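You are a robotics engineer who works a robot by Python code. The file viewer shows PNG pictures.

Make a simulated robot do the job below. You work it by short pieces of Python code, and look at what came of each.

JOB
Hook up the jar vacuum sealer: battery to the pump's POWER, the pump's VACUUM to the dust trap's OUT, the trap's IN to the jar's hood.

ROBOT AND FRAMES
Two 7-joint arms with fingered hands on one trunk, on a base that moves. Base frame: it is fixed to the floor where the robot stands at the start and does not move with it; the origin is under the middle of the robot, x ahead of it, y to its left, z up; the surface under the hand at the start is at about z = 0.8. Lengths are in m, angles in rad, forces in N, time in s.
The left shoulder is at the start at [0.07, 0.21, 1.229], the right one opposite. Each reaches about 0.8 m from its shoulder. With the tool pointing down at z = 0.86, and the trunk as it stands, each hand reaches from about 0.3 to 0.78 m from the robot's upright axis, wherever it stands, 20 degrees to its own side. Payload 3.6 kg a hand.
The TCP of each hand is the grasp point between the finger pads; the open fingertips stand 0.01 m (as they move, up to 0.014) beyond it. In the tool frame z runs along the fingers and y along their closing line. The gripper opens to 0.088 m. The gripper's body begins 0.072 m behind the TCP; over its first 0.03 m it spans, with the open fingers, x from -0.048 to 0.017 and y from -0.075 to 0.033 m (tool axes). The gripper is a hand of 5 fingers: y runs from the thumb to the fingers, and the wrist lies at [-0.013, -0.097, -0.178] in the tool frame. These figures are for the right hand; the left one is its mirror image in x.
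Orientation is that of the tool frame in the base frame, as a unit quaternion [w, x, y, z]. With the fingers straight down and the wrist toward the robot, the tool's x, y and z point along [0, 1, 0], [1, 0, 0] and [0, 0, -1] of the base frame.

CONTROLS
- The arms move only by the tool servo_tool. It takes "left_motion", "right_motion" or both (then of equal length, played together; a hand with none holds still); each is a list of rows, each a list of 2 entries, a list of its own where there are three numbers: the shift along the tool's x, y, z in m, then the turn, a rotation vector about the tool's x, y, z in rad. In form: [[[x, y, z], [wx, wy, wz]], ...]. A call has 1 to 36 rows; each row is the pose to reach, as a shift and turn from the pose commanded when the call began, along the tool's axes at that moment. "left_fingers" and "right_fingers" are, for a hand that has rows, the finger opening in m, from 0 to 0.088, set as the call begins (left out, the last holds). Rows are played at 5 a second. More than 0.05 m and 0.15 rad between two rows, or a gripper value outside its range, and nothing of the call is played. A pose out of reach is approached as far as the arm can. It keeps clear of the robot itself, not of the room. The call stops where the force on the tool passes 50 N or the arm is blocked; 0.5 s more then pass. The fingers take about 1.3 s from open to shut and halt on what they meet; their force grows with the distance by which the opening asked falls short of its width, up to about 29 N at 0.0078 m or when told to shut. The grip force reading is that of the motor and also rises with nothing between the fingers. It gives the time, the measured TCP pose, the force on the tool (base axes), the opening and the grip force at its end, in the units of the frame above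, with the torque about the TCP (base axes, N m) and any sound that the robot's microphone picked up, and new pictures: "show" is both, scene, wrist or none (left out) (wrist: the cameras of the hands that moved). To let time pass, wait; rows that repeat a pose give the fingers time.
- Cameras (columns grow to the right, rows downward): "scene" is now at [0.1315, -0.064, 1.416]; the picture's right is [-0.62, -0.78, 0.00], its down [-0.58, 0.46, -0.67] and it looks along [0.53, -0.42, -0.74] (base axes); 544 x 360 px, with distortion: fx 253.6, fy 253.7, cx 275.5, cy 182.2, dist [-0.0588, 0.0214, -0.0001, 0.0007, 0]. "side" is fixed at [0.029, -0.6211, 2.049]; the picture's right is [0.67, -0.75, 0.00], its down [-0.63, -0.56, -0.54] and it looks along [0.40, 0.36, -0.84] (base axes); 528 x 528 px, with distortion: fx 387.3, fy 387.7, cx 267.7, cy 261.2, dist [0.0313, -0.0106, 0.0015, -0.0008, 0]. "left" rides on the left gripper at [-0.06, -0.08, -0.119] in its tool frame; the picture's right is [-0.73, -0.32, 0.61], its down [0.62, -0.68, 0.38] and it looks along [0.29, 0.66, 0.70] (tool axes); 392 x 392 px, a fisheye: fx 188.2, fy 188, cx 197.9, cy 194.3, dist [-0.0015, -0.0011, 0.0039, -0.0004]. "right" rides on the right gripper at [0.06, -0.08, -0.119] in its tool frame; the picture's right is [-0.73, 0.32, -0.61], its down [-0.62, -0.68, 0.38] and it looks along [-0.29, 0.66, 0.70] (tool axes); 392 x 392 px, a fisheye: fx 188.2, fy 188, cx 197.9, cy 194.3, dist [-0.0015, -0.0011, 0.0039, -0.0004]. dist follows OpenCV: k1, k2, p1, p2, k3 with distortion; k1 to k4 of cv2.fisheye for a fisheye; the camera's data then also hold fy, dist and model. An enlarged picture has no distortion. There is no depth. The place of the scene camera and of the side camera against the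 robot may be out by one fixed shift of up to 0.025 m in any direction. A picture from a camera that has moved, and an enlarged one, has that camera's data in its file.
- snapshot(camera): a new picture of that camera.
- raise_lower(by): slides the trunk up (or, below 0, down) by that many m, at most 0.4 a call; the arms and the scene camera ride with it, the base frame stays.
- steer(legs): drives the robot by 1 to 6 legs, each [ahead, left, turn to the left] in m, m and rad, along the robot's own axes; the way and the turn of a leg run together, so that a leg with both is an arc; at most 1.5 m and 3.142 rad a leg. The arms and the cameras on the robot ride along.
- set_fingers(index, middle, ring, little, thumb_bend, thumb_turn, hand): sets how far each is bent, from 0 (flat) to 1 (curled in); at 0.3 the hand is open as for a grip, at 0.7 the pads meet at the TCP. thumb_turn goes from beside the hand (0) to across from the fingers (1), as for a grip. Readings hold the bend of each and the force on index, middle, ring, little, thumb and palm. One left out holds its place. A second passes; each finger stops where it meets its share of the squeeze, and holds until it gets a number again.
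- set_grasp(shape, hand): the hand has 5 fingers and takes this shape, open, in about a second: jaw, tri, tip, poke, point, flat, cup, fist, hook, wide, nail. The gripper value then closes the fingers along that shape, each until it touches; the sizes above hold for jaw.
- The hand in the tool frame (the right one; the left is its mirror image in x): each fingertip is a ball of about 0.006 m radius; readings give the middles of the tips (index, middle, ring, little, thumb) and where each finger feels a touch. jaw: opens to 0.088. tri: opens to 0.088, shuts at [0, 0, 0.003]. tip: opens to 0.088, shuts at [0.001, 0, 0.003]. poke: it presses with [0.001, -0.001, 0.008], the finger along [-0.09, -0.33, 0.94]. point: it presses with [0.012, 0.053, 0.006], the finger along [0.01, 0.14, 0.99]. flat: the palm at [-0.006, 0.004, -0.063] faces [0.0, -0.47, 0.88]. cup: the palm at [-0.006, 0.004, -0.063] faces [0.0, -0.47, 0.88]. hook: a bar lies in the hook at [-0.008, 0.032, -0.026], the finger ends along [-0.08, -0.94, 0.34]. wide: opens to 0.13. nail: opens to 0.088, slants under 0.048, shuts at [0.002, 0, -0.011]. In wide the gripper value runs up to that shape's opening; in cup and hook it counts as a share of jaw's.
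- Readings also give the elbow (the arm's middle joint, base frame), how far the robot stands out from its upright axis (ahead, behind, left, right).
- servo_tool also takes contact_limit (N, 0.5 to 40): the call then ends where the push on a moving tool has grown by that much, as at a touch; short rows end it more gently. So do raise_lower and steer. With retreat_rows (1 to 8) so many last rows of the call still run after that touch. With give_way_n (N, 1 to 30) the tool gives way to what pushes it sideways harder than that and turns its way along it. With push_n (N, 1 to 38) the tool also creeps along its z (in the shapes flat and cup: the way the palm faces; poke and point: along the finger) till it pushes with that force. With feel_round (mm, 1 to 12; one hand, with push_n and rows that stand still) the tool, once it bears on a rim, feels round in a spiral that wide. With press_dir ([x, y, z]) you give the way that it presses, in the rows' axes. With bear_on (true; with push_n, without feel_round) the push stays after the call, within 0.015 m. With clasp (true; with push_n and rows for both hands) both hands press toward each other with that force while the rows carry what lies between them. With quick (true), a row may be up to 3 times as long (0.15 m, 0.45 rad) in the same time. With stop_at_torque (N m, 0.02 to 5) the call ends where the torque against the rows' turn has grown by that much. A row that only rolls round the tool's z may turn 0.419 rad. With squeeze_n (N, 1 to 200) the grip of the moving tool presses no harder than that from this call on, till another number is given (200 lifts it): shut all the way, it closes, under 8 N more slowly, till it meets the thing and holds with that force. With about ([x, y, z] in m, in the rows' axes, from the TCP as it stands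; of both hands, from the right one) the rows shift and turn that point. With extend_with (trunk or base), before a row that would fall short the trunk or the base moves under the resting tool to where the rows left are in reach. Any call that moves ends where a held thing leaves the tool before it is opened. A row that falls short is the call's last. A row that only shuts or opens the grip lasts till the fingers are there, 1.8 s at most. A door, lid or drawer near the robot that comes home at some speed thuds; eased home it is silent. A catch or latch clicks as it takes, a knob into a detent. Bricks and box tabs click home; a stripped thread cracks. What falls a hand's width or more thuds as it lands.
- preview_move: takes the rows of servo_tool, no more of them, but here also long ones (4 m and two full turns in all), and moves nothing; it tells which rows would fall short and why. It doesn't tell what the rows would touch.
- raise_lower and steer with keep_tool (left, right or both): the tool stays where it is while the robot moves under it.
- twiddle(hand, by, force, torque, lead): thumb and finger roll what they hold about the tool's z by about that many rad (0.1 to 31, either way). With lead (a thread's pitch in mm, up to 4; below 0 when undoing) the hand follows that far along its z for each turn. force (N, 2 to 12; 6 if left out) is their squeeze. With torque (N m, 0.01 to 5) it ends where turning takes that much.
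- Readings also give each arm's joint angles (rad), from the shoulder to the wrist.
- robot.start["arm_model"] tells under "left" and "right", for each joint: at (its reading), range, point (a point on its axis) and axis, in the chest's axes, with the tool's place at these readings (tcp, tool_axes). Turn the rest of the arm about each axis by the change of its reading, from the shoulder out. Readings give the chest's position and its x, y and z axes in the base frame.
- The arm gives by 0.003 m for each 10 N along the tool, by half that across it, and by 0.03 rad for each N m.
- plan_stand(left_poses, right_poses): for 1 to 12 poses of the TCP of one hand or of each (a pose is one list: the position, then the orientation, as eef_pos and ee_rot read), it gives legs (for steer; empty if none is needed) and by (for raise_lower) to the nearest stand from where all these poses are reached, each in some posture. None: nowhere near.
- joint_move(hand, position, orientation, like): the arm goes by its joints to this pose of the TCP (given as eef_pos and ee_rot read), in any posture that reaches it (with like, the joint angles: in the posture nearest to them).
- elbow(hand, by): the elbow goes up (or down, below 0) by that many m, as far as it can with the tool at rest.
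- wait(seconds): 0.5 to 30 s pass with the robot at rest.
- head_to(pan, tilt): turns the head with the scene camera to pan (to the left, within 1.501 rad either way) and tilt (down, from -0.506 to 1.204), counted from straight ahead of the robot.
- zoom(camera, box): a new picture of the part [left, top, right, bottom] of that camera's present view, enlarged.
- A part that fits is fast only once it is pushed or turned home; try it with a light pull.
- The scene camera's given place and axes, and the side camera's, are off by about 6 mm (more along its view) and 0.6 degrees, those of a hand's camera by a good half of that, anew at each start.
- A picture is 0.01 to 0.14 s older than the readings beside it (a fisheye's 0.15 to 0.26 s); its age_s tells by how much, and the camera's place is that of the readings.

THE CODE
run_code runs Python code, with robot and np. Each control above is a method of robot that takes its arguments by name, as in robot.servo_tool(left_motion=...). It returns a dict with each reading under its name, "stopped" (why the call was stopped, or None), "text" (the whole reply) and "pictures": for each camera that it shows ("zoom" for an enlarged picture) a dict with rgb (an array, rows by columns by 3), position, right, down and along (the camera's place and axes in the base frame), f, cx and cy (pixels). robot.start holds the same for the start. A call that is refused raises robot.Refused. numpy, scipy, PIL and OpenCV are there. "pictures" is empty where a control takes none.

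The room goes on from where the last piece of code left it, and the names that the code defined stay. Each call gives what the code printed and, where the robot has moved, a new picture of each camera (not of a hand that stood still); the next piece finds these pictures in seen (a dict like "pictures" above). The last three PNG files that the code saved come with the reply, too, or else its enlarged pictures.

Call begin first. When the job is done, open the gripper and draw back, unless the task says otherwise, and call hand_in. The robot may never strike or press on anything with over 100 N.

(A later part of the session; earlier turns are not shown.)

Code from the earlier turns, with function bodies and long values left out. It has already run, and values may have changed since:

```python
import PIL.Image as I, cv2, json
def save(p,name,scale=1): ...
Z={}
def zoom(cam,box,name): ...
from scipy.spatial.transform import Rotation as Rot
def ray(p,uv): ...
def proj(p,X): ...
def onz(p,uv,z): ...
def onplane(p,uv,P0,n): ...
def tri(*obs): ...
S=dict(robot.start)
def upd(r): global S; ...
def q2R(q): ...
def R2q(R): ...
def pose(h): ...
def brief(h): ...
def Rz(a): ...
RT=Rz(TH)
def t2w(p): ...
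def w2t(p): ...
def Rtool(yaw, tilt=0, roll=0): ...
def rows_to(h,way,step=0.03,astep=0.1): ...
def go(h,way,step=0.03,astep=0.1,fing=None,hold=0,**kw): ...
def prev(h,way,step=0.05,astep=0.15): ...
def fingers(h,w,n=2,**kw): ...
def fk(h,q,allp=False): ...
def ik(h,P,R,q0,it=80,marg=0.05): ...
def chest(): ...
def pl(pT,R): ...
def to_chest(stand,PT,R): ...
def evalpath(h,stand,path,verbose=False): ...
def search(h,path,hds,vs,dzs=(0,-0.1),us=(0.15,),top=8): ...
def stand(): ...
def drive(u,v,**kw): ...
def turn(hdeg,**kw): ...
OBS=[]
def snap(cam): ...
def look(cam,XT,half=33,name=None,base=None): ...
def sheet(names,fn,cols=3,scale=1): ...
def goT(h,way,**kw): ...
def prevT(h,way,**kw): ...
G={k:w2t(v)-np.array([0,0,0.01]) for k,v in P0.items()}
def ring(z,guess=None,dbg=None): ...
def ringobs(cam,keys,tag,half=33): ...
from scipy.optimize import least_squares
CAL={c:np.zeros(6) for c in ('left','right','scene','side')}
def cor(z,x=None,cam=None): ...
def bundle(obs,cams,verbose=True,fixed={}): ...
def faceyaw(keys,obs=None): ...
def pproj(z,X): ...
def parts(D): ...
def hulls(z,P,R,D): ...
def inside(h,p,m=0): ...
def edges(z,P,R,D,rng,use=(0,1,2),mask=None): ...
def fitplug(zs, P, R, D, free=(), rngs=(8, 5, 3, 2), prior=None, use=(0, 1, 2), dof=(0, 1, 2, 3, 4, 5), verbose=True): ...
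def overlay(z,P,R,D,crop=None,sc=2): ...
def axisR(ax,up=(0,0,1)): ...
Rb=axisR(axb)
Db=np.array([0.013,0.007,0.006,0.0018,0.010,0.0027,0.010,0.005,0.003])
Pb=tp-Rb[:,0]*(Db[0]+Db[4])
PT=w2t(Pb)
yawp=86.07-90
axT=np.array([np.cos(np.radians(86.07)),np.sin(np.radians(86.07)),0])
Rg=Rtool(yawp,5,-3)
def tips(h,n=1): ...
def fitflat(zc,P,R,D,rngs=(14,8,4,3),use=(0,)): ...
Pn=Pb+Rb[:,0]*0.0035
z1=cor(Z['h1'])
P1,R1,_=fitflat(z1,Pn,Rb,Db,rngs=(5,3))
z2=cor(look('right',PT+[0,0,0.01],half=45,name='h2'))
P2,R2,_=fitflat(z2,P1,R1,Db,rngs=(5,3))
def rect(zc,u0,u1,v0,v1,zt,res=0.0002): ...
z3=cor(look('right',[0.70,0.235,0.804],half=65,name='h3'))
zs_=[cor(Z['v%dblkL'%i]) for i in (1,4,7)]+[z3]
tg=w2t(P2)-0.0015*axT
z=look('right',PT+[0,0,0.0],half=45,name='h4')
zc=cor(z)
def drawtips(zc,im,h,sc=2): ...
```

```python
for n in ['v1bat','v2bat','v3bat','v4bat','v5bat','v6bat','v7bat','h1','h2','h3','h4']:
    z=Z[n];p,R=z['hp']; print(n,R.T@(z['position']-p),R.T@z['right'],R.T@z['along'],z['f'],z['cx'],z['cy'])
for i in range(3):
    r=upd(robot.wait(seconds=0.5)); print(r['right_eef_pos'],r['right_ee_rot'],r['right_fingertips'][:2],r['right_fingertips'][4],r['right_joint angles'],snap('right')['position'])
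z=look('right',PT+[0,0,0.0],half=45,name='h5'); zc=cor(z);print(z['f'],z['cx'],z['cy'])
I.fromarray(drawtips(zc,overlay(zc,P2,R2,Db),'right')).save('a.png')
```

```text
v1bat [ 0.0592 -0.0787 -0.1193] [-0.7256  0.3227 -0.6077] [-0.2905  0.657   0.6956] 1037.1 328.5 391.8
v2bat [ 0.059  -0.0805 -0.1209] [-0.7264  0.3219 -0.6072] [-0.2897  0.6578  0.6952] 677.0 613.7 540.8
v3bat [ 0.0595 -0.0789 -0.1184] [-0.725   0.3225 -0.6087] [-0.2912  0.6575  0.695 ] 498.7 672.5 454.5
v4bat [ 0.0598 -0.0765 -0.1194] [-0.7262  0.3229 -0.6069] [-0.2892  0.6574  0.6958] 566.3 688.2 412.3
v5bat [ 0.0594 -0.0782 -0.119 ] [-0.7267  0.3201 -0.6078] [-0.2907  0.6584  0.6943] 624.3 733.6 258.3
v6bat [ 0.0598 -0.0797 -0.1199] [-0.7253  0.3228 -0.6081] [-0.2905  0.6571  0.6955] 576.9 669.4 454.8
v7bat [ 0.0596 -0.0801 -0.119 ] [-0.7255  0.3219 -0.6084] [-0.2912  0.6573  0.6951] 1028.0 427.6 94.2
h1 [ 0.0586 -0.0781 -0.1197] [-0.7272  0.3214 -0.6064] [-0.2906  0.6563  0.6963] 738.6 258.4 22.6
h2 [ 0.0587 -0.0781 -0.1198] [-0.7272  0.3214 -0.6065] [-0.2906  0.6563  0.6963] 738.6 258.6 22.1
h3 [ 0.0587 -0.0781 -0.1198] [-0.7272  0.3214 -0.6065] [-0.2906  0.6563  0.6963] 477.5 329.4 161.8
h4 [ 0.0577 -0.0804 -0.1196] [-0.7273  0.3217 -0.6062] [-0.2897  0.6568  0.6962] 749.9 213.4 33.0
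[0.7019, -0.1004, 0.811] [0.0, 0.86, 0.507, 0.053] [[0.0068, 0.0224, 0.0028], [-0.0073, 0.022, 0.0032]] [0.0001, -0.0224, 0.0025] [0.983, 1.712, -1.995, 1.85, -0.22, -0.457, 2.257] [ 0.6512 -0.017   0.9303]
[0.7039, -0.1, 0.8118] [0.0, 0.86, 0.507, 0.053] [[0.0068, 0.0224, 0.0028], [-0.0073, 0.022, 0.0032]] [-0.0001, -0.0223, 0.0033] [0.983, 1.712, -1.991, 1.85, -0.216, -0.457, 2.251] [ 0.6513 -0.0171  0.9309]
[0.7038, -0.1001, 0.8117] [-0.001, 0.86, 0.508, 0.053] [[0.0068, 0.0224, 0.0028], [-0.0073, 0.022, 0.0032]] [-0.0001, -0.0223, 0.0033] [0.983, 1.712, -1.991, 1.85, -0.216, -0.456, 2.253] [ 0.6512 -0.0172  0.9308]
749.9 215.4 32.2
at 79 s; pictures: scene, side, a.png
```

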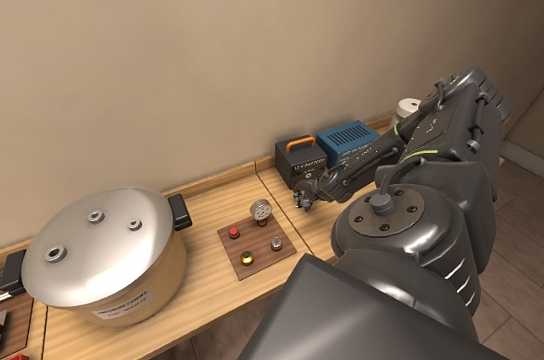

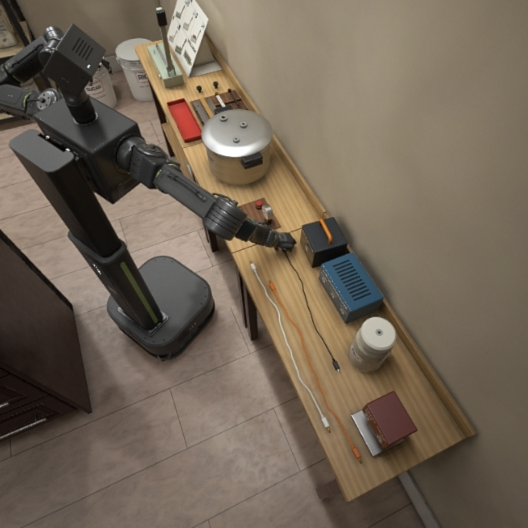

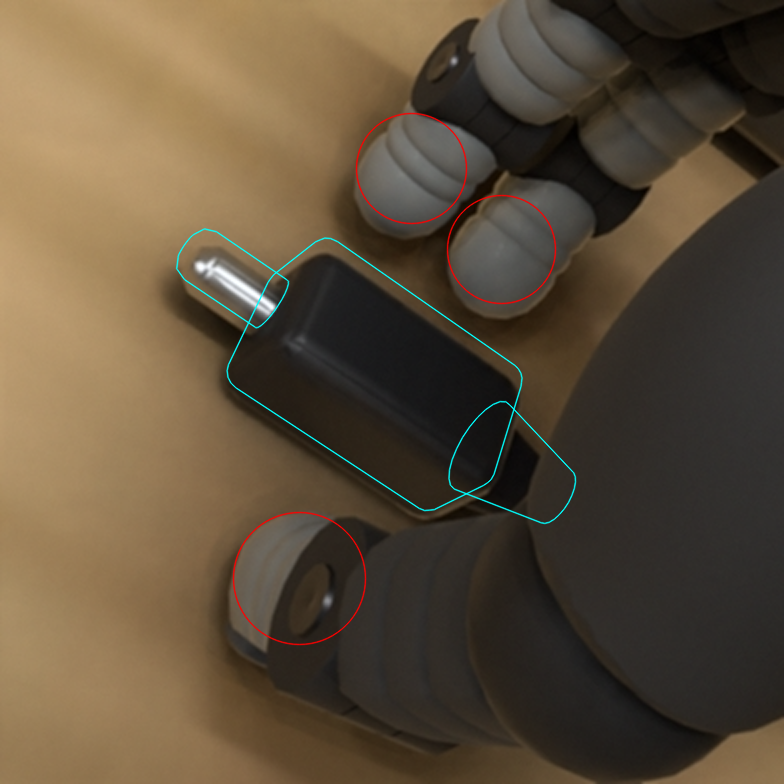

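```python
def camR(z):
    Rc=np.array([z['right'],z['down'],z['along']],float).T; U,_,Vt=np.linalg.svd(Rc); return U@Vt
MS={'right':[],'left':[]}
for n in ['v1bat','v2bat','v3bat','v4bat','v5bat','v6bat','v7bat','h1','h4','h5']:
    z=Z[n];p,R=z['hp']; MS['right'].append((R.T@(z['position']-p),R.T@camR(z)))
for h in('left','right'):
    z=robot.start['pictures'][h];p=np.array(robot.start[h+'_eef_pos']);R=q2R(robot.start[h+'_ee_rot']); MS[h].append((R.T@(z['position']-p),R.T@camR(z)))
def mount(h):
    M=np.diag([-1,1,1.]); L=list(MS['right'])+[(M@t,M@R@np.diag([-1,1,1.])) for t,R in MS['left']]
    t=np.mean([a for a,b in L],0); R=Rot.from_matrix(np.array([b for a,b in L])).mean().as_matrix()
    return (t,R) if h=='right' else (M@t,M@R@np.diag([-1,1,1.]))
print(mount('right'),mount('left'),MS['left'])
def hp(z,h=None):
    t,Rm=mount(h or z['cam']); R=camR(z)@Rm.T; return np.array(z['position'])-R@t,R
PO=[]
for n,P_ in [('v%dblkL'%i,Pb) for i in range(1,8)]+[('h1',P2),('h5',P2-t2w([0.0015,0,0]))]:
    zc=cor(Z[n]); 
    if n[0]=='h': zc['mask']=lambda p:p[1]>235
    a_,b_,_=fitplug([zc],P_,Rb,Db,rngs=(6,4,3),use=(0,),dof=(0,1,5),verbose=False); print(n,w2t(a_),w2t(hp(Z[n])[0]))
    PO.append(('right',Z[n],'pb',pproj(zc,[a_])[0]))
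G['pb']=w2t(Pb)
C_,X=bundle(OBS+PO,['right'])
```

```text
(array([ 0.0594, -0.0791, -0.1194]), array([[-0.726 , -0.6233, -0.2905],
       [ 0.3219, -0.6814,  0.6573],
       [-0.6076,  0.3837,  0.6954]])) (array([-0.0594, -0.0791, -0.1194]), array([[-0.726 ,  0.6233,  0.2905],
       [-0.3219, -0.6814,  0.6573],
       [ 0.6076,  0.3837,  0.6954]])) [(array([-0.0621, -0.0784, -0.118 ]), array([[-0.726 ,  0.6231,  0.2908],
       [-0.3215, -0.6814,  0.6575],
       [ 0.6079,  0.3839,  0.695 ]]))]
v1blkL [0.6783 0.2041 0.8095] [0.6207 0.0956 0.9186]
v2blkL [0.6784 0.2045 0.8095] [ 0.6006 -0.0591  0.9217]
v3blkL [0.6781 0.2033 0.8095] [ 0.5591 -0.0493  0.8995]
v4blkL [0.6784 0.2034 0.8095] [0.5509 0.0483 0.9196]
v5blkL [0.6794 0.2048 0.8095] [0.5612 0.0795 0.949 ]
v6blkL [0.6791 0.2046 0.8095] [0.6289 0.0292 0.9003]
v7blkL [0.6785 0.2047 0.8095] [0.6414 0.0992 0.9793]
h1 [0.6792 0.2082 0.8095] [0.6794 0.2024 0.8312]
h5 [0.6775 0.2082 0.8095] [0.6792 0.2055 0.8107]
right [-0.0007 -0.0021  0.0044  0.0025 -0.0016 -0.0012] sd [0.0012 0.0007 0.0012 0.0027 0.0028 0.0019]
bat [0.7436 0.1428 0.8514] sd [0.0009 0.0005 0.0015]
exh [ 0.7408 -0.0639  0.8456] sd [0.001  0.0009 0.0014]
pb [0.6803 0.2061 0.8063] sd [0.0008 0.0004 0.0015]
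power [0.7406 0.0014 0.8457] sd [0.0008 0.0006 0.0013]
vac [ 0.7405 -0.1285  0.8462] sd [0.0014 0.0014 0.0017]
res [0.7 0.8 1.2 0.7 1.  0.7 0.6 1.  0.8 0.7 0.5 0.5 0.4 0.4 0.5 0.9 0.2 0.5 0.2 0.2 0.4 1.9 2.  0.7 1.4 0.5 0.6 0.7 1.9 1.1]
at 79 s; pictures: none, as the robot has not moved
```

```python
CAL.update(C_); G.update(X)
def pose(h):
    z=snap(h); return hp(z,h)
def look(cam,XT,half=33,name=None,base=None):
    p=base if base is not None else snap(cam)
    u,v=proj(p,t2w(XT)); H,W=p['rgb'].shape[:2]
    hw=half*(W/H if cam=='scene' else 1)
    u=min(max(u,hw),W-hw); v=min(max(v,half),H-half)
    r=robot.zoom(camera=cam,box=[float(u-hw),float(v-half),float(u+hw),float(v+half)]); z=r['pictures']['zoom']
    z['cam']=cam; z['hp']=hp(z,cam) if cam in('left','right') else None; z['stand']=S['robot x, y, heading']
    if name: Z[name]=z
    return z
def intool(z):
    # corrected picture expressed in the hand's tool frame
    zc=cor(z); p,R=hp(z); o=dict(zc); o['position']=R.T@(zc['position']-p)
    for k in('right','down','along'): o[k]=R.T@zc[k]
    return o
def handview(h,name,half=40,at=(0.008,0,0.003)):
    p,R=pose(h); at=np.array(at)*([1,1,1] if h=='right' else [-1,1,1]); z=look(h,w2t(p+R@at),half=half,name=name); return intool(z)
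def tooltips(zt,im,h,sc=2):
    for i in(0,1,4):
        t=np.array(S[h+'_fingertips'][i]); uv=pproj(zt,[t])[0]; d=(t-zt['position'])@zt['along']; cv2.circle(im,tuple(int(x*sc) for x in uv),int(sc*0.006*zt['f']/d),(255,0,0),1,cv2.LINE_AA)
    return im
p,R=pose('right')
go('right',[(p+[0,0,0.0003]+t2w([0.0004,0,0]),Rtool(yawp,5,-2))],hold=1); brief('right')
r=fingers('right',0.0,n=8,squeeze_n=6); brief('right'); print(S['right_finger forces'],S['right_fingertips'])
r=fingers('right',0.0,n=5,squeeze_n=25); brief('right'); print(S['right_finger forces'],S['right_fingertips'])
zt=handview('right','g1'); p,R=pose('right')
Pt=R.T@(t2w([0.6796,0.2068,0.8063])-p); Rt_=R.T@Rb; print(Pt)
I.fromarray(tooltips(zt,overlay(zt,Pt,Rt_,Db),'right')).save('a.png')
look('scene',PT,half=30,name='s'); save(Z['s'],'b.png')
```

```text
right T [0.6803 0.2067 0.811 ] F [0.1, -0.5, 1.2] M [0.02, 0.03, 0.02] w 0.0313 g 0.1 stop None
right T [0.68   0.2055 0.811 ] F [0.1, -0.1, 2.2] M [-0.01, -0.01, -0.01] w 0.008 g 5.9 stop None
[3.3, 5.4, 0.1, 0.1, 6.7, 0.1] [[0.0071, 0.0098, 0.0034], [-0.0068, 0.0096, 0.0041], [-0.0209, -0.0061, -0.0531], [-0.0298, -0.0053, -0.0588], [-0.0001, -0.0131, 0.0033]]
right T [0.6798 0.2058 0.8109] F [0.0, 0.4, 1.3] M [-0.02, 0.02, -0.04] w 0.0044 g 25.0 stop None
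[12.9, 13.9, 0.0, 0.0, 26.0, 0.0] [[0.0124, 0.008, 0.0029], [-0.0082, 0.0094, 0.0027], [-0.0201, -0.0038, -0.0547], [-0.0312, -0.0054, -0.0587], [0.0004, -0.0109, 0.0032]]
[ 0.0006 -0.0004  0.0046]
at 83 s; pictures: scene, right, side, a.png, b.png
```

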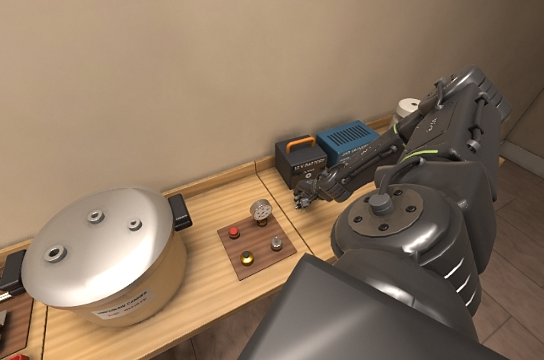

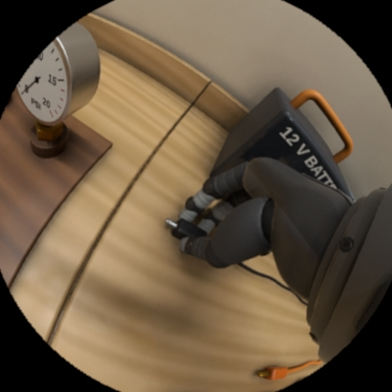

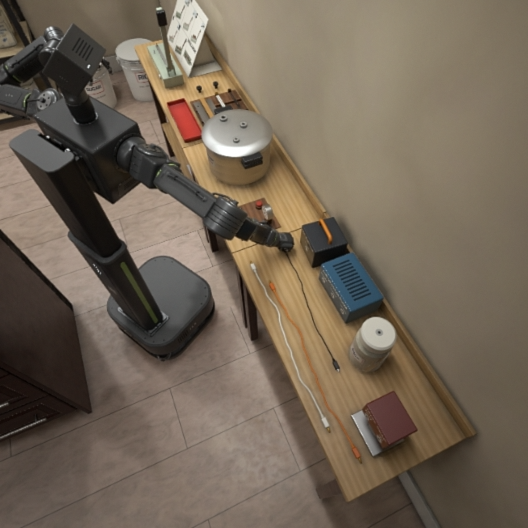

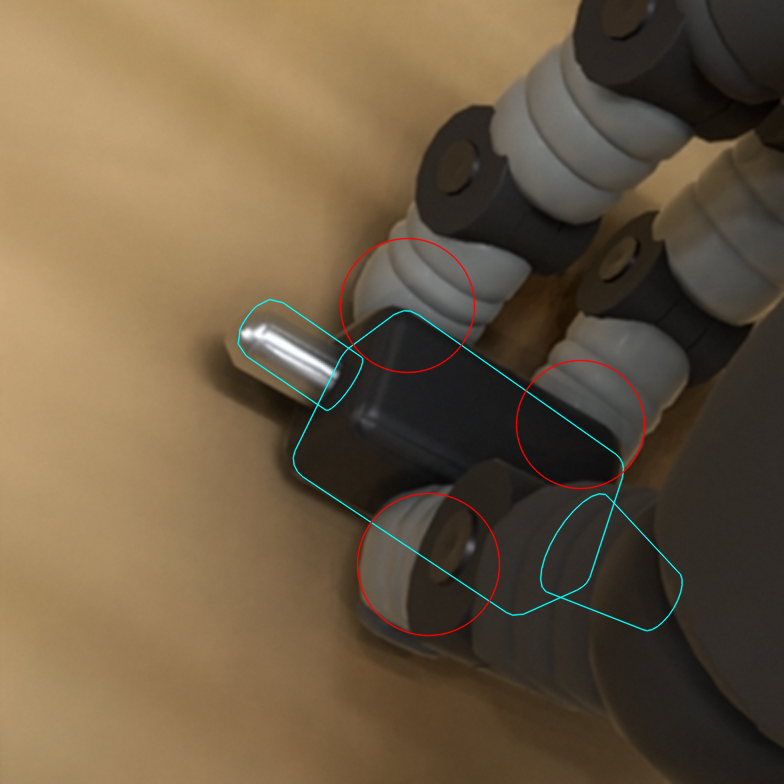

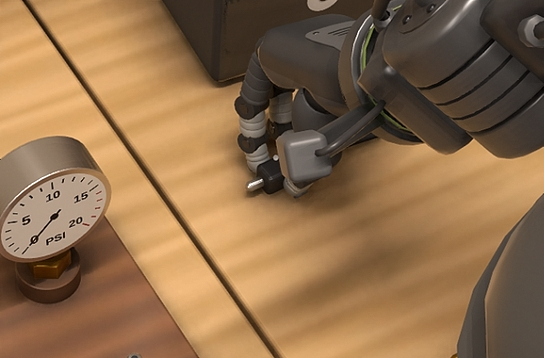

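```python
fingers('right',0.028,n=5); brief('right'); print(S['right_fingertips'])
zt=handview('right','g2a'); im0=tooltips(zt,overlay(zt,Pt,Rt_,Db),'right')
r=fingers('right',0.0,n=8,squeeze_n=6); brief('right'); print(S['right_finger forces'],S['right_fingertips'])
for sq in (9,12):
    r=fingers('right',0.0,n=5,squeeze_n=sq); brief('right'); print(S['right_finger forces'],S['right_fingertips'])
zt=handview('right','g2')
sheet([im0,tooltips(zt,overlay(zt,Pt,Rt_,Db),'right')],'a.png',scale=0.8)
```

```text
right T [0.6797 0.2056 0.8109] F [-0.7, -1.3, 1.1] M [0.02, 0.03, 0.01] w 0.0289 g 0.1 stop None
[[0.008, 0.0204, 0.003], [-0.0067, 0.0203, 0.0028], [-0.0201, -0.0065, -0.047], [-0.0308, -0.0068, -0.0519], [0.0007, -0.0212, 0.0019]]
right T [0.6799 0.2057 0.8109] F [0.3, -0.5, 1.1] M [-0.02, 0.0, -0.01] w 0.009 g 6.1 stop None
[2.8, 3.7, 0.0, 0.1, 6.4, 0.0] [[0.0058, 0.0117, 0.0031], [-0.0085, 0.0102, 0.0019], [-0.0207, -0.0059, -0.0545], [-0.0316, -0.0055, -0.0597], [0.0004, -0.0116, 0.003]]
right T [0.6799 0.2056 0.8109] F [-1.0, 0.7, 1.9] M [0.0, 0.01, -0.02] w 0.0083 g 9.2 stop None
[4.3, 5.4, 0.1, 0.0, 9.3, 0.0] [[0.0068, 0.0102, 0.0029], [-0.0085, 0.0102, 0.0019], [-0.0207, -0.0048, -0.0549], [-0.0312, -0.0058, -0.0596], [0.0004, -0.0116, 0.003]]
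right T [0.6799 0.2056 0.8109] F [-0.2, -0.6, 1.0] M [0.01, -0.01, -0.02] w 0.0086 g 12.0 stop None
[5.6, 7.5, 0.1, 0.0, 12.3, 0.1] [[0.0068, 0.0102, 0.0029], [-0.007, 0.0107, 0.0032], [-0.0207, -0.0048, -0.0549], [-0.0312, -0.0058, -0.0596], [0.0004, -0.0116, 0.003]]
at 90 s; pictures: scene, right, side, a.png
```

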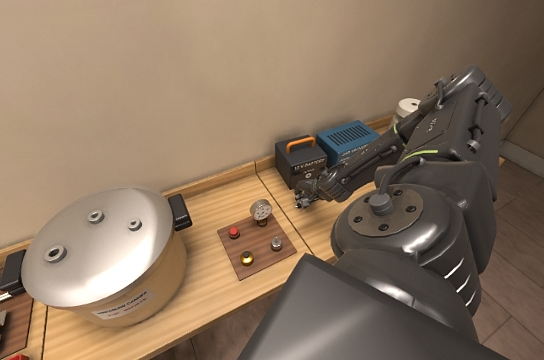

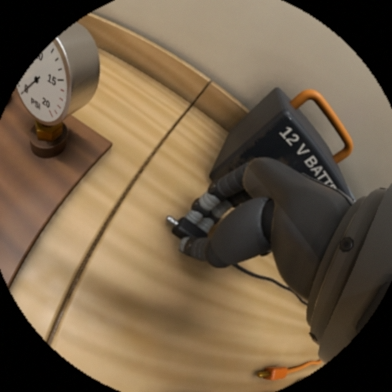

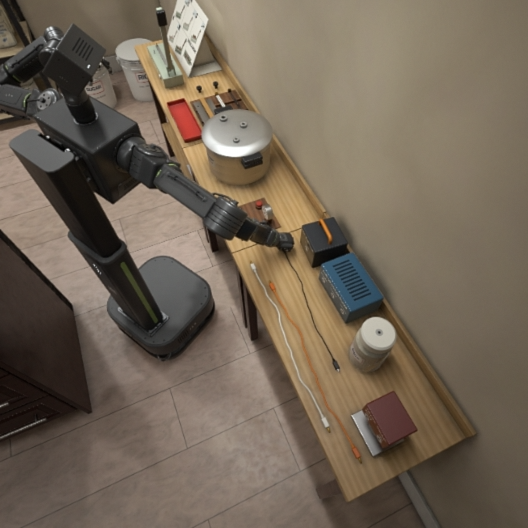

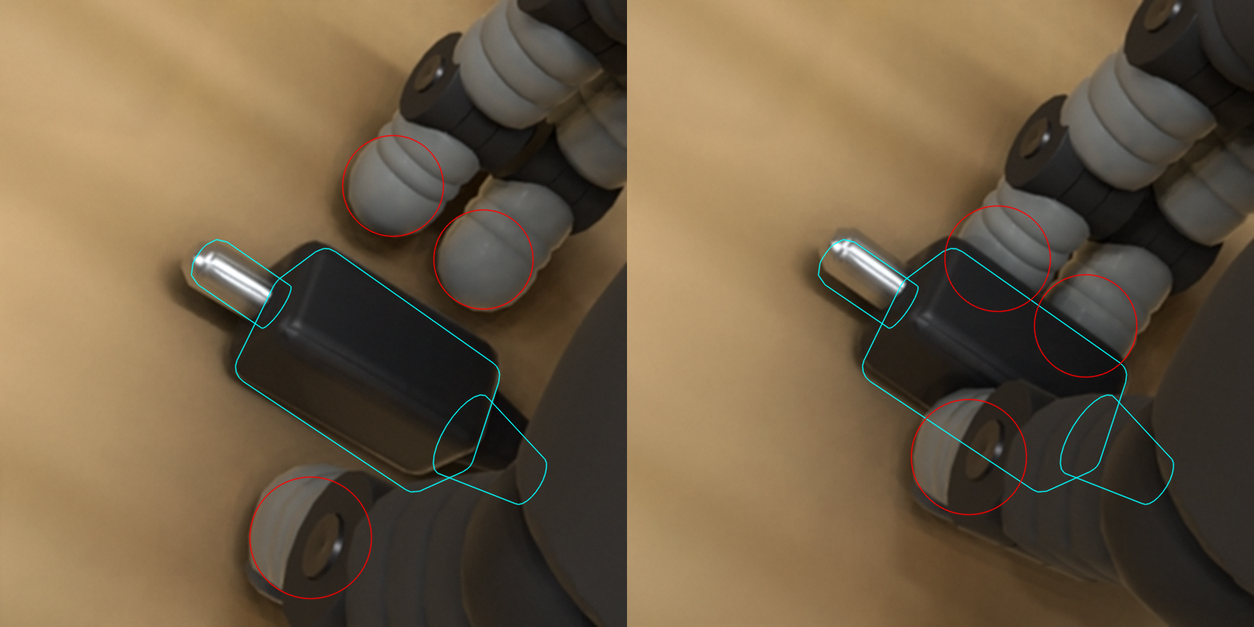

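```python
p,R=pose('right')
go('right',[(p+[0,0,0.04],R)],step=0.008); brief('right'); upd(robot.wait(seconds=0.6)); print(S['right_finger forces'],S['right_fingertips'],S['right_mean force'])
zt=handview('right','g3')
def handmask(zt,h):
    th=np.array(S[h+'_fingertips'][4]); c=pproj(zt,[th])[0]; d=(th-zt['position'])@zt['along']; rad=0.0085*zt['f']/d
    q=pproj(zt,[th+[0,-0.004,-0.008],th+[0,-0.008,-0.018]])
    return lambda p: min(np.linalg.norm(p-c),np.linalg.norm(p-q[0])*0.9,np.linalg.norm(p-q[1])*0.7)<rad
def inhand(h,name,P,R,D,rngs=(8,5,3),use=(0,1),show='a.png',extra=()):
    zt=handview(h,name); zt['mask']=handmask(zt,h); ft=np.array(S[h+'_fingertips']); y0=((ft[0,1]+ft[1,1])/2+ft[4,1])/2
    Rn=R.copy()
    def prior(p,r):
        rv=Rot.from_matrix(Rn.T@r).as_rotvec()
        return np.r_[(p[1]-y0)/0.0002,rv[0]/0.03,r[1,0]/0.03]
    P,R,_=fitplug([zt]+list(extra),P,R,D,rngs=rngs,use=use,prior=prior)
    if show: I.fromarray(tooltips(zt,overlay(zt,P,R,D),h)).save(show)
    print('in hand',P,'axis',R[:,0],'tip',P+R[:,0]*(D[0]+D[4]),'y0',y0)
    return P,R
Ph,Rh=inhand('right','g3',Pt+[0.001,0,0],Rt_,Db)
look('scene',w2t(pose('right')[0]),half=30,name='s'); save(Z['s'],'b.png')
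```

```text
right T [0.6784 0.2067 0.8481] F [0.1, -0.4, 0.5] M [0.02, -0.02, 0.01] w 0.0086 g 12.4 stop None
[5.8, 6.6, 0.0, 0.0, 12.4, 0.1] [[0.0057, 0.0102, 0.0031], [-0.007, 0.0107, 0.0032], [-0.0207, -0.0048, -0.0549], [-0.0312, -0.0058, -0.0596], [0.0004, -0.0116, 0.003]] [0.07, 0.2, -0.15]
n [66] med res 0.84
in hand [0.0002 0.0028 0.0073] axis [0.969  0.0038 0.2472] tip [0.0225 0.0029 0.013 ] y0 -0.0005749999999999991
at 92 s; pictures: scene, right, side, a.png, b.png
```

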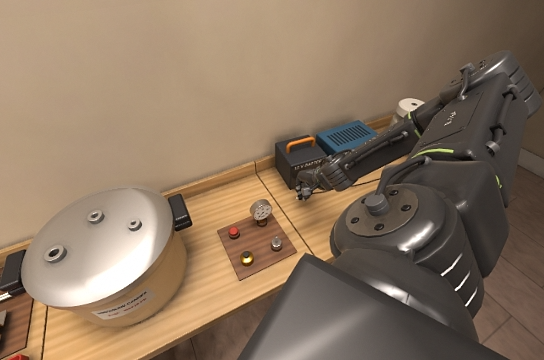

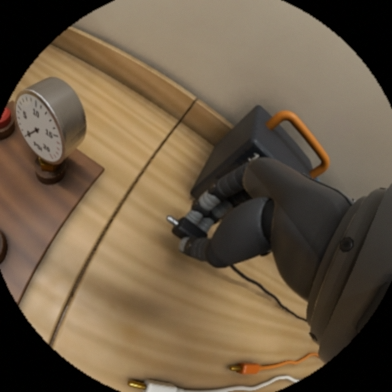

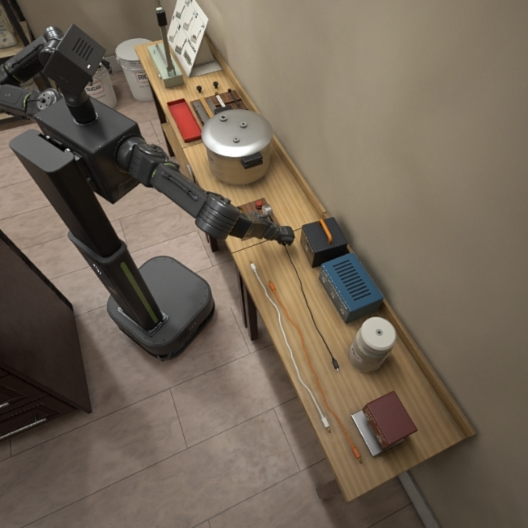

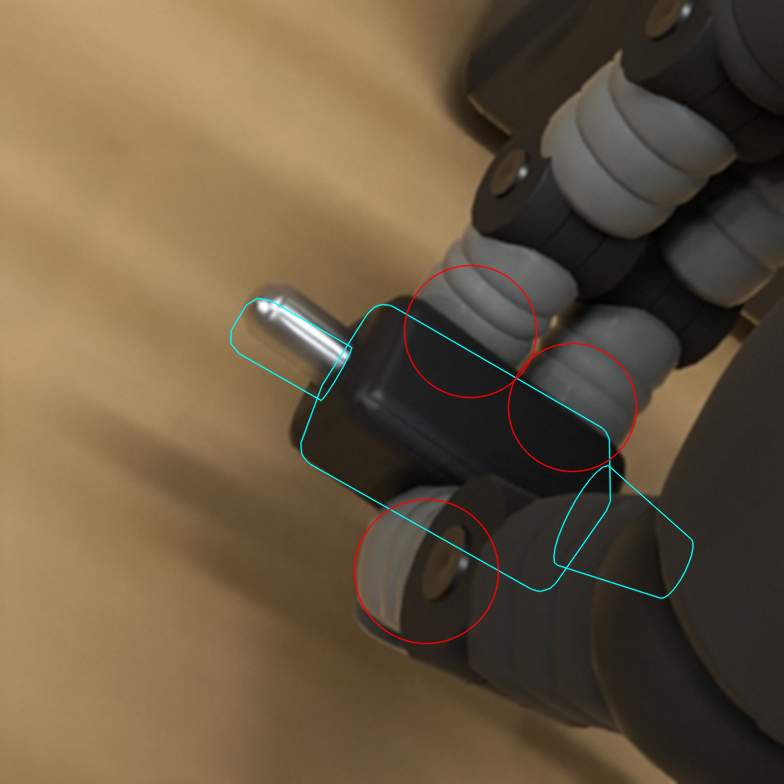

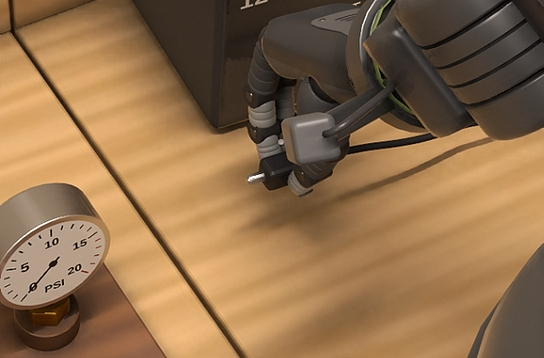

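```python
def fitplug(zs,P,R,D,free=(),rngs=(8,5,3,2),prior=None,use=(0,),dof=(0,1,2,3,4,5),verbose=True,pts=()):
    P=np.array(P,float);D=np.array(D,float);free=list(free);dof=list(dof)
    for rng in rngs:
        Es=[edges(z,P,R,D,rng,use,z.get('mask')) for z in zs]; fs=max(1,rng/3)
        def un(x):
            y=np.zeros(6);y[dof]=x[:len(dof)];DD=D.copy();DD[free]+=x[len(dof):]*1e-3
            return P+R@y[:3]*1e-3,R@Rot.from_rotvec(y[3:]*0.03).as_matrix(),DD
        def res(x,raw=False):
            p,r,DD=un(x); pr=parts(DD); out=[np.zeros(1)]
            for z,E in zip(zs,Es):
                if not E: continue
                q=[pproj(z,pt@r.T+p) for pt in pr[:3]]
                for i in use:
                    N=np.array([e[1] for e in E if e[0]==i]);M=np.array([e[2] for e in E if e[0]==i])
                    if len(N): out.append(((q[i]@N.T).max(0)-(N*M).sum(1)))
            e=np.concatenate(out)
            if raw: return e
            out=[0.4*np.sign(e)*fs*np.sqrt(np.log1p((e/fs)**2)),x*0.05]
            for z,X,uv,sg in pts: out.append((pproj(z,[r@np.array(X)+p])[0]-uv)/sg)
            if prior: out.append(prior(p,r))
            return np.concatenate(out)
        s=least_squares(res,np.zeros(len(dof)+len(free)),x_scale=1.0,jac='3-point'); e=res(s.x,True)
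        P,R,D=un(s.x)
    if verbose: print('n',[len(E) for E in Es],'med res',np.median(np.abs(e)).round(2))
    return P,R,D
def inhand(h,name,P,R,D,rngs=(6,4,3),use=(0,),show='a.png',new=True,sp=(0.002,0.0005,0.0005),sr=(0.05,0.02,0.03),pts=()):
    zt=handview(h,name) if new else intool(Z[name]); zt['mask']=handmask(zt,h); ft=np.array(S[h+'_fingertips']); y0=((ft[0,1]+ft[1,1])/2+ft[4,1])/2
    Rn=R.copy();Pn=P.copy()
    def prior(p,r):
        rv=Rot.from_matrix(Rn.T@r).as_rotvec(); return np.r_[(p-Pn)/np.array(sp),rv/np.array(sr)]
    P,R,_=fitplug([zt],P,R,D,rngs=rngs,use=use,prior=prior,pts=[(zt,X,np.array(uv)/2-0.25,sg) for X,uv,sg in pts])
    if show: I.fromarray(tooltips(zt,overlay(zt,P,R,D),h)).save(show)
    print('in hand',P,'axis',R[:,0],'tip',P+R[:,0]*(D[0]+D[4]),'y0',round(y0,4))
    return P,R
print(Pt,Rt_[:,0])
Ph,Rh=inhand('right','g2',Pt+[0.001,0.0005,0],Rt_,Db,new=False,sp=(0.002,0.002,0.0003),sr=(0.05,0.01,0.1),show='a.png')
Ph,Rh=inhand('right','g3',Ph,Rh,Db,new=False,show='b.png')
```

```text
[ 0.0006 -0.0004  0.0046] [ 0.9963 -0.0016  0.0855]
n [64] med res 0.56
in hand [0.0018 0.0004 0.0046] axis [ 0.9958 -0.0362  0.0843] tip [ 0.0247 -0.0005  0.0065] y0 -0.0006
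n [64] med res 1.5
in hand [0.0016 0.0008 0.0045] axis [ 0.9956 -0.0358  0.0861] tip [0.0245 0.     0.0065] y0 -0.0006
at 92 s; pictures: a.png, b.png
```

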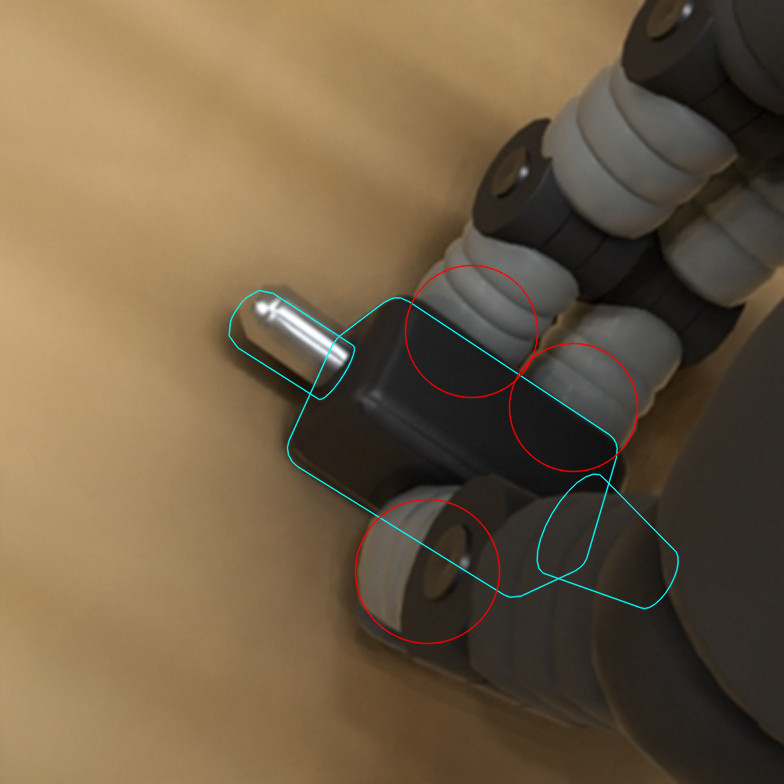

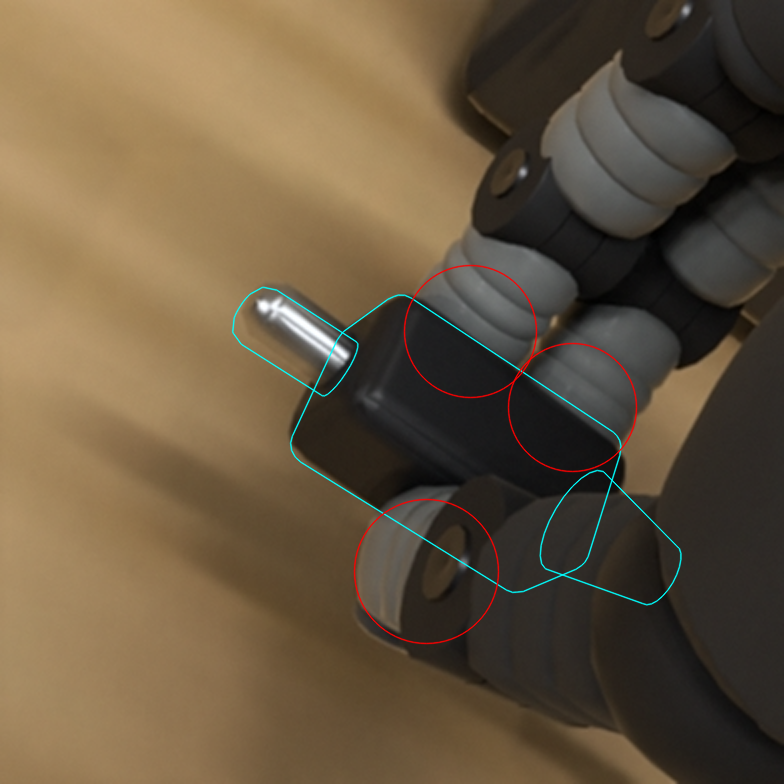

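```python
def align(Rn,axt,n):
    a=Rn@axt; a=a/np.linalg.norm(a); c=np.cross(a,n); s=np.linalg.norm(c)
    return (Rot.from_rotvec(c/max(s,1e-12)*np.arctan2(s,a@n)).as_matrix()@Rn)
tipT=np.array([0.0243,0.0006,0.0062]); axH=np.array([0.996,0.005,0.08]); axH/=np.linalg.norm(axH)
def nvec(deg): return t2w([np.cos(np.radians(deg)),np.sin(np.radians(deg)),0])
nB=nvec(-4.7)
Rins=align(Rtool(-94.7,5,20),axH,nB)
def tcp_for(sock,n,R,tip,gap): return t2w(sock)-n*gap-R@tip
pre=tcp_for(G['bat'],nB,Rins,tipT,0.02); print(w2t(pre))
way=[(t2w([0.665,0.18,0.858]),Rtool(-45,5,8)),(tcp_for(G['bat'],nB,Rins,tipT,0.05),Rins),(pre,Rins)]
prev('right',way)
go('right',way,step=0.012,astep=0.08,contact_limit=6); brief('right'); print(S['right_joint angles'])
upd(robot.wait(seconds=0.6))
def tipnow(h,tip,ax):
    p,R=pose(h); return w2t(p+R@tip),w2t(R@ax)
print(tipnow('right',tipT,axH))
zt=handview('right','g4'); Ph=tipT-axH*0.023; Rh=axisR(axH,up=(0,0,-1))
I.fromarray(tooltips(zt,overlay(zt,Ph,Rh,Db),'right')).save('a.png')
look('scene',G['bat'],half=30,name='s'); look('side',G['bat'],half=44,name='d'); sheet(['s','d'],'b.png')
```

```text
[0.6989 0.1455 0.8555]
every row is in reach
right fingertips at the last pose, as now bent (base frame): [[0.696, -0.175, 0.852], [0.685, -0.168, 0.851], [0.666, -0.164, 0.909], [0.657, -0.16, 0.913], [0.701, -0.154, 0.859]]
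right T [0.7013 0.1453 0.8579] F [-0.2, -0.3, -0.6] M [-0.03, 0.0, -0.01] w 0.0082 g 11.7 stop None
[0.927, 1.695, -1.583, 1.649, 1.269, -1.042, 2.339]
(array([0.726 , 0.1443, 0.8538]), array([ 0.9965, -0.0831,  0.0007]))
at 99 s; pictures: scene, right, side, a.png, b.png
```

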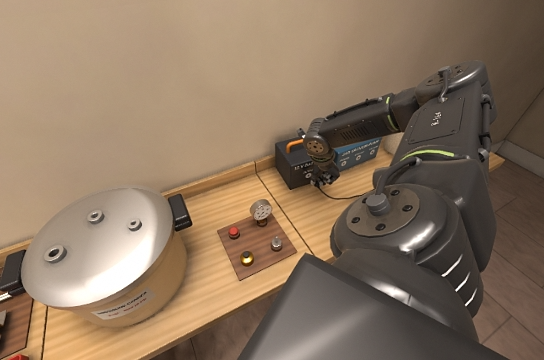

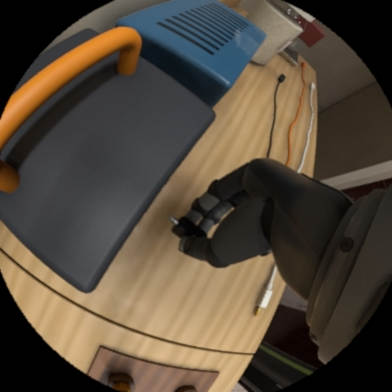

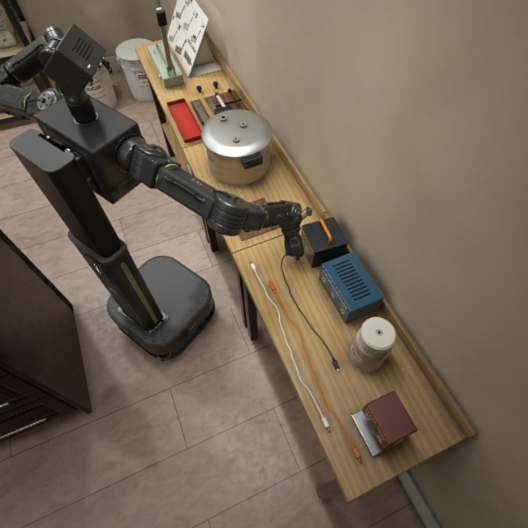

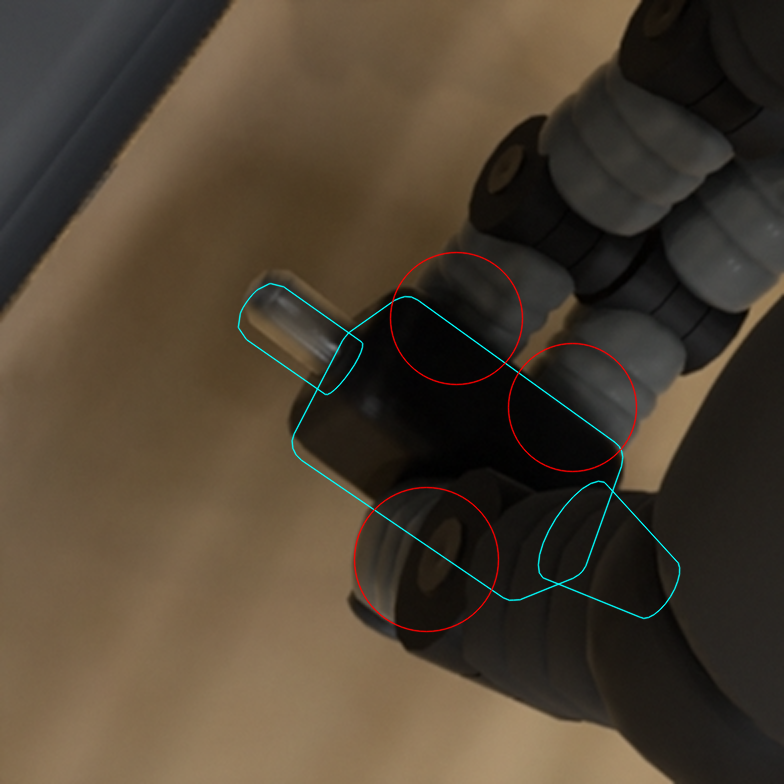

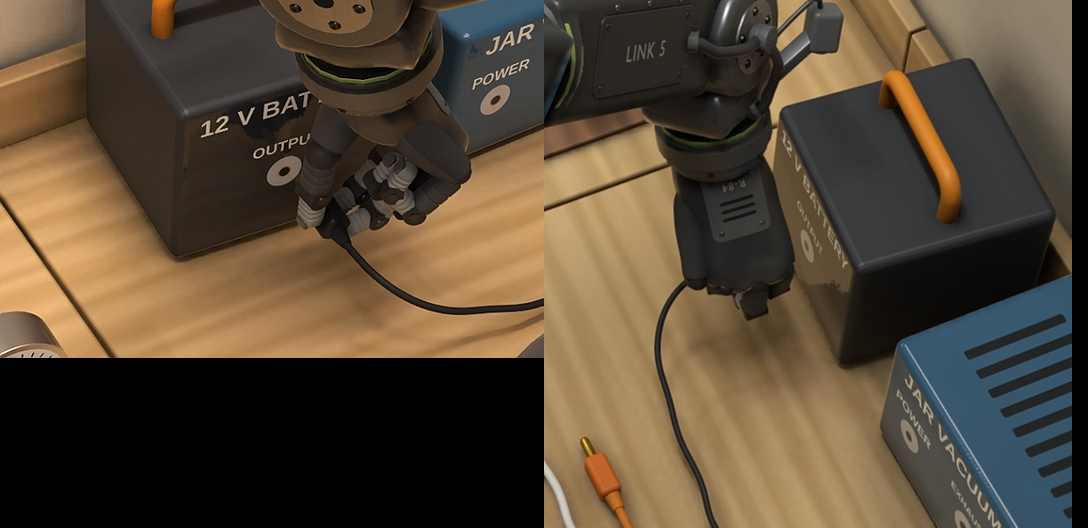

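```python
def settle(h,p,R,tol=0.0004,n=4,**kw):
    for i in range(n):
        pc,Rc=pose(h); e=np.linalg.norm(pc-p); a=np.linalg.norm(Rot.from_matrix(Rc.T@R).as_rotvec())
        if e<tol and a<0.006: break
        r=go(h,[(p,R)],hold=2,**kw)
        if r['stopped']: print(r['stopped']); break
    pc,Rc=pose(h); return np.round(w2t(pc-p),4)
def rel(h,sock,n,tip):
    p,R=pose(h); d=p+R@tip-t2w(sock)
    e1=np.cross([0,0,1],n) if abs(n[2])<0.9 else t2w([0,1,0]); e2=np.cross(n,e1)
    return np.round(np.array([d@n,d@e1,d@e2])*1000,1)
def meanF(h,t=0.6):
    upd(robot.wait(seconds=t)); return np.round(w2t(S[h+'_mean force']),1)
def feed(h,n,dist,lim,step=0.001,**kw):
    p,R=pose(h); k=int(np.ceil(abs(dist)/step)); d=R.T@n*dist
    r=upd(robot.servo_tool(**{h+'_motion':[[(d*(i+1)/k).tolist(),[0,0,0]] for i in range(k)]},contact_limit=lim,**kw)); return r
tipT=np.array([0.0245,0.0012,0.0059])
print(settle('right',tcp_for(G['bat'],nB,Rins,tipT,0.004),Rins)); print(rel('right',G['bat'],nB,tipT),meanF('right'))
r=feed('right',nB,0.009,2.5); print(r['stopped'],rel('right',G['bat'],nB,tipT),meanF('right')); print(r['text'])
look('scene',G['bat'],half=30,name='s'); look('side',G['bat'],half=44,name='d'); handview('right','w'); sheet(['s','d','w'],'b.png')
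```

```text
[-0.0008  0.001   0.0003]
[-4.9  0.8  0.3] [ 0.2 -0.2  0.2]
stopped in row 9 (right hand): the force on the tool changed by as much as was asked; the commanded pose now lies on the row's line, as far along as the tool got [2.6 0.8 0.9] [-1.4 -0.  -1. ]
time_s: 105.5
left_eef_pos: [0.6729, 0.8375, 1.1191]
left_ee_rot: [-0.003, 0.677, 0.736, 0.0]
left_force: [-0.5, -0.4, -0.4]
left_moment: [0.0, 0.02, 0.0]
left_width: 0.0865
left_gripper_force: 0.0
left_shape: tri
left_bend: [0.31, 0.3, 0.95, 0.96, 0.3, 0.97]
left_finger forces: [0.0, 0.0, 0.1, 0.0, 0.0, 0.1]
left_fingertips: [[-0.0068, 0.0489, 0.0022], [0.0069, 0.0498, 0.0032], [0.0212, -0.0059, -0.046], [0.0307, -0.0063, -0.0525], [0.0009, -0.0507, 0.0011]]
left_joint angles: [2.117, 1.906, -1.731, 2.342, 1.414, -1.368, 0.449]
left_elbow: [0.3147, 0.9194, 1.1868]
right_eef_pos: [0.7132, -0.1728, 0.8559]
right_ee_rot: [-0.154, 0.951, -0.256, 0.082]
right_force: [-1.5, 0.3, 0.3]
right_moment: [-0.02, -0.01, 0.02]
right_width: 0.007
right_gripper_force: 12.4
right_shape: tri
right_bend: [0.67, 0.66, 1.0, 1.0, 0.67, 1.0]
right_finger forces: [5.6, 6.5, 0.1, 0.0, 11.3, 0.0]
right_fingertips: [[0.0077, 0.01, 0.0026], [-0.008, 0.0111, 0.0043], [-0.0207, -0.0048, -0.0549], [-0.0312, -0.0058, -0.0596], [-0.001, -0.0113, 0.0026]]
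right_touch: [[0.0069, 0.0058, 0.0035], [-0.008, 0.0062, 0.0028], -, -, [-0.0007, -0.0085, 0.0033]]
right_joint angles: [0.932, 1.639, -1.56, 1.566, 1.279, -1.065, 2.304]
right_elbow: [0.4681, -0.1002, 1.2228]
right joints allow a turn about the tool's z of: [0.698, -2.618]
trunk travel left (down, up): [-0.765, 0.175]
robot x, y, heading: [0.351, 0.4089, 0.089]
stands out: [0.424, 0.267, 0.573, 0.663]
chest position: [0.3496, 0.4087, 1.2286]
chest axes: [[0.9965, 0.0838, -0.0008], [-0.0838, 0.9965, 0.0005], [0.0008, -0.0004, 1.0]]
head pan, tilt: [-1.002, 0.799]
stopped in row 9 (right hand): the force on the tool changed by as much as was asked; the commanded pose now lies on the row's line, as far along as the tool got
at 106 s; pictures: scene, right, side, b.png
```

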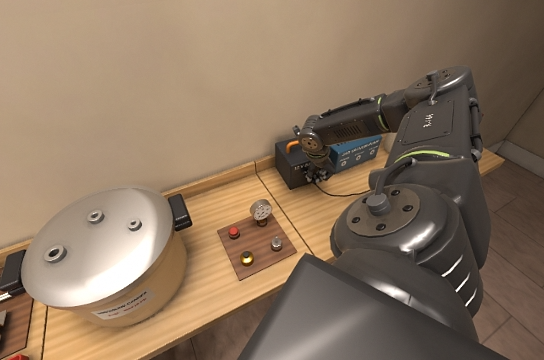

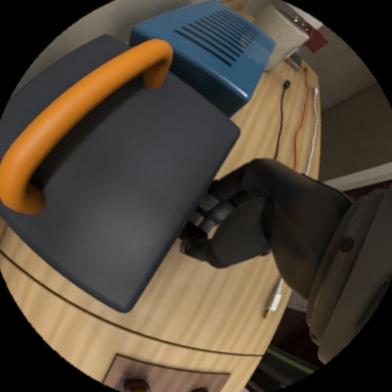

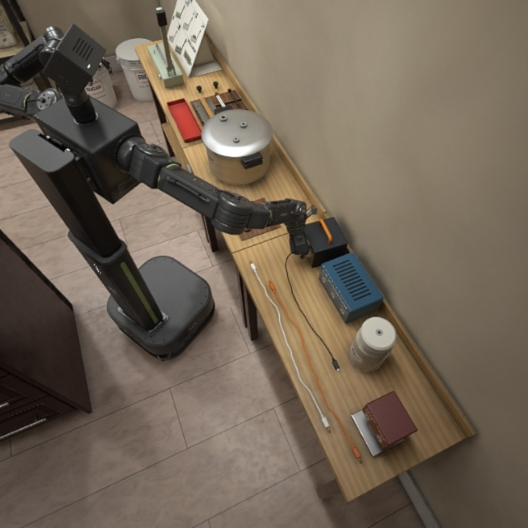

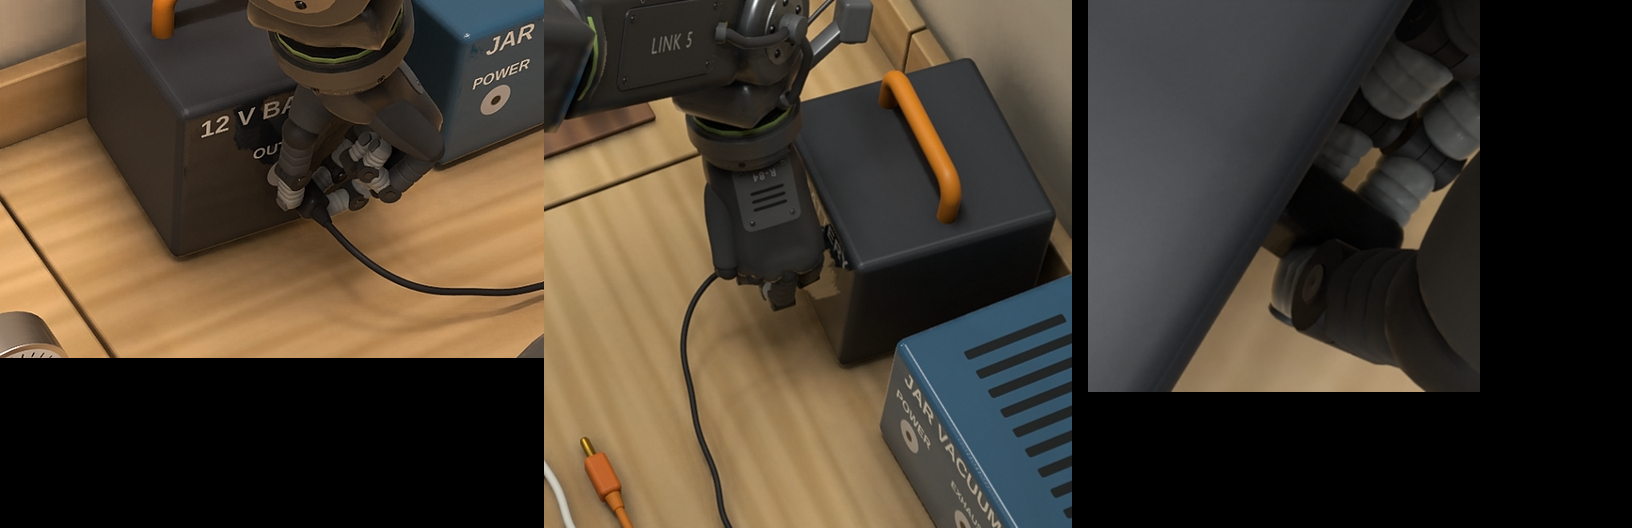

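```python
def nudge(h,dT,**kw):
    p,R=pose(h); d=R.T@t2w(dT); return upd(robot.servo_tool(**{h+'_motion':[[d.tolist(),[0,0,0]]]*2},**kw))
def snd(r):
    return [l for l in r['text'].split('\n') if any(w in l.lower() for w in('sound','click','heard','thud','microphone','felt','feel','sank'))]
nudge('right',[0,-0.0003,-0.0008]); print(rel('right',G['bat'],nB,tipT),meanF('right'))
for i in range(4):
    r=feed('right',nB,0.002,5,step=0.0005); F=meanF('right'); print(r['stopped'],rel('right',G['bat'],nB,tipT),F,snd(r),S['right_finger forces'])
    if F[0]<-6: break
look('scene',G['bat'],half=30,name='s'); look('side',G['bat'],half=44,name='d'); handview('right','w'); sheet(['s','d','w'],'b.png')
```

```text
[2.7 0.2 0.4] [-1.3 -0.2 -0.8]
None [ 4.7  0.3 -0.3] [-2.8  0.2 -1.1] [] [6.2, 6.0, 0.0, 0.0, 11.6, 0.0]
None [ 5.1  0.5 -0. ] [-4.6 -0.1 -1.6] [] [6.3, 6.2, 0.1, 0.0, 11.4, 0.0]
None [4.9 1.3 0.1] [-6.6 -0.4 -0.9] [] [6.4, 6.4, 0.0, 0.0, 11.6, 0.0]
at 112 s; pictures: scene, right, side, b.png
```

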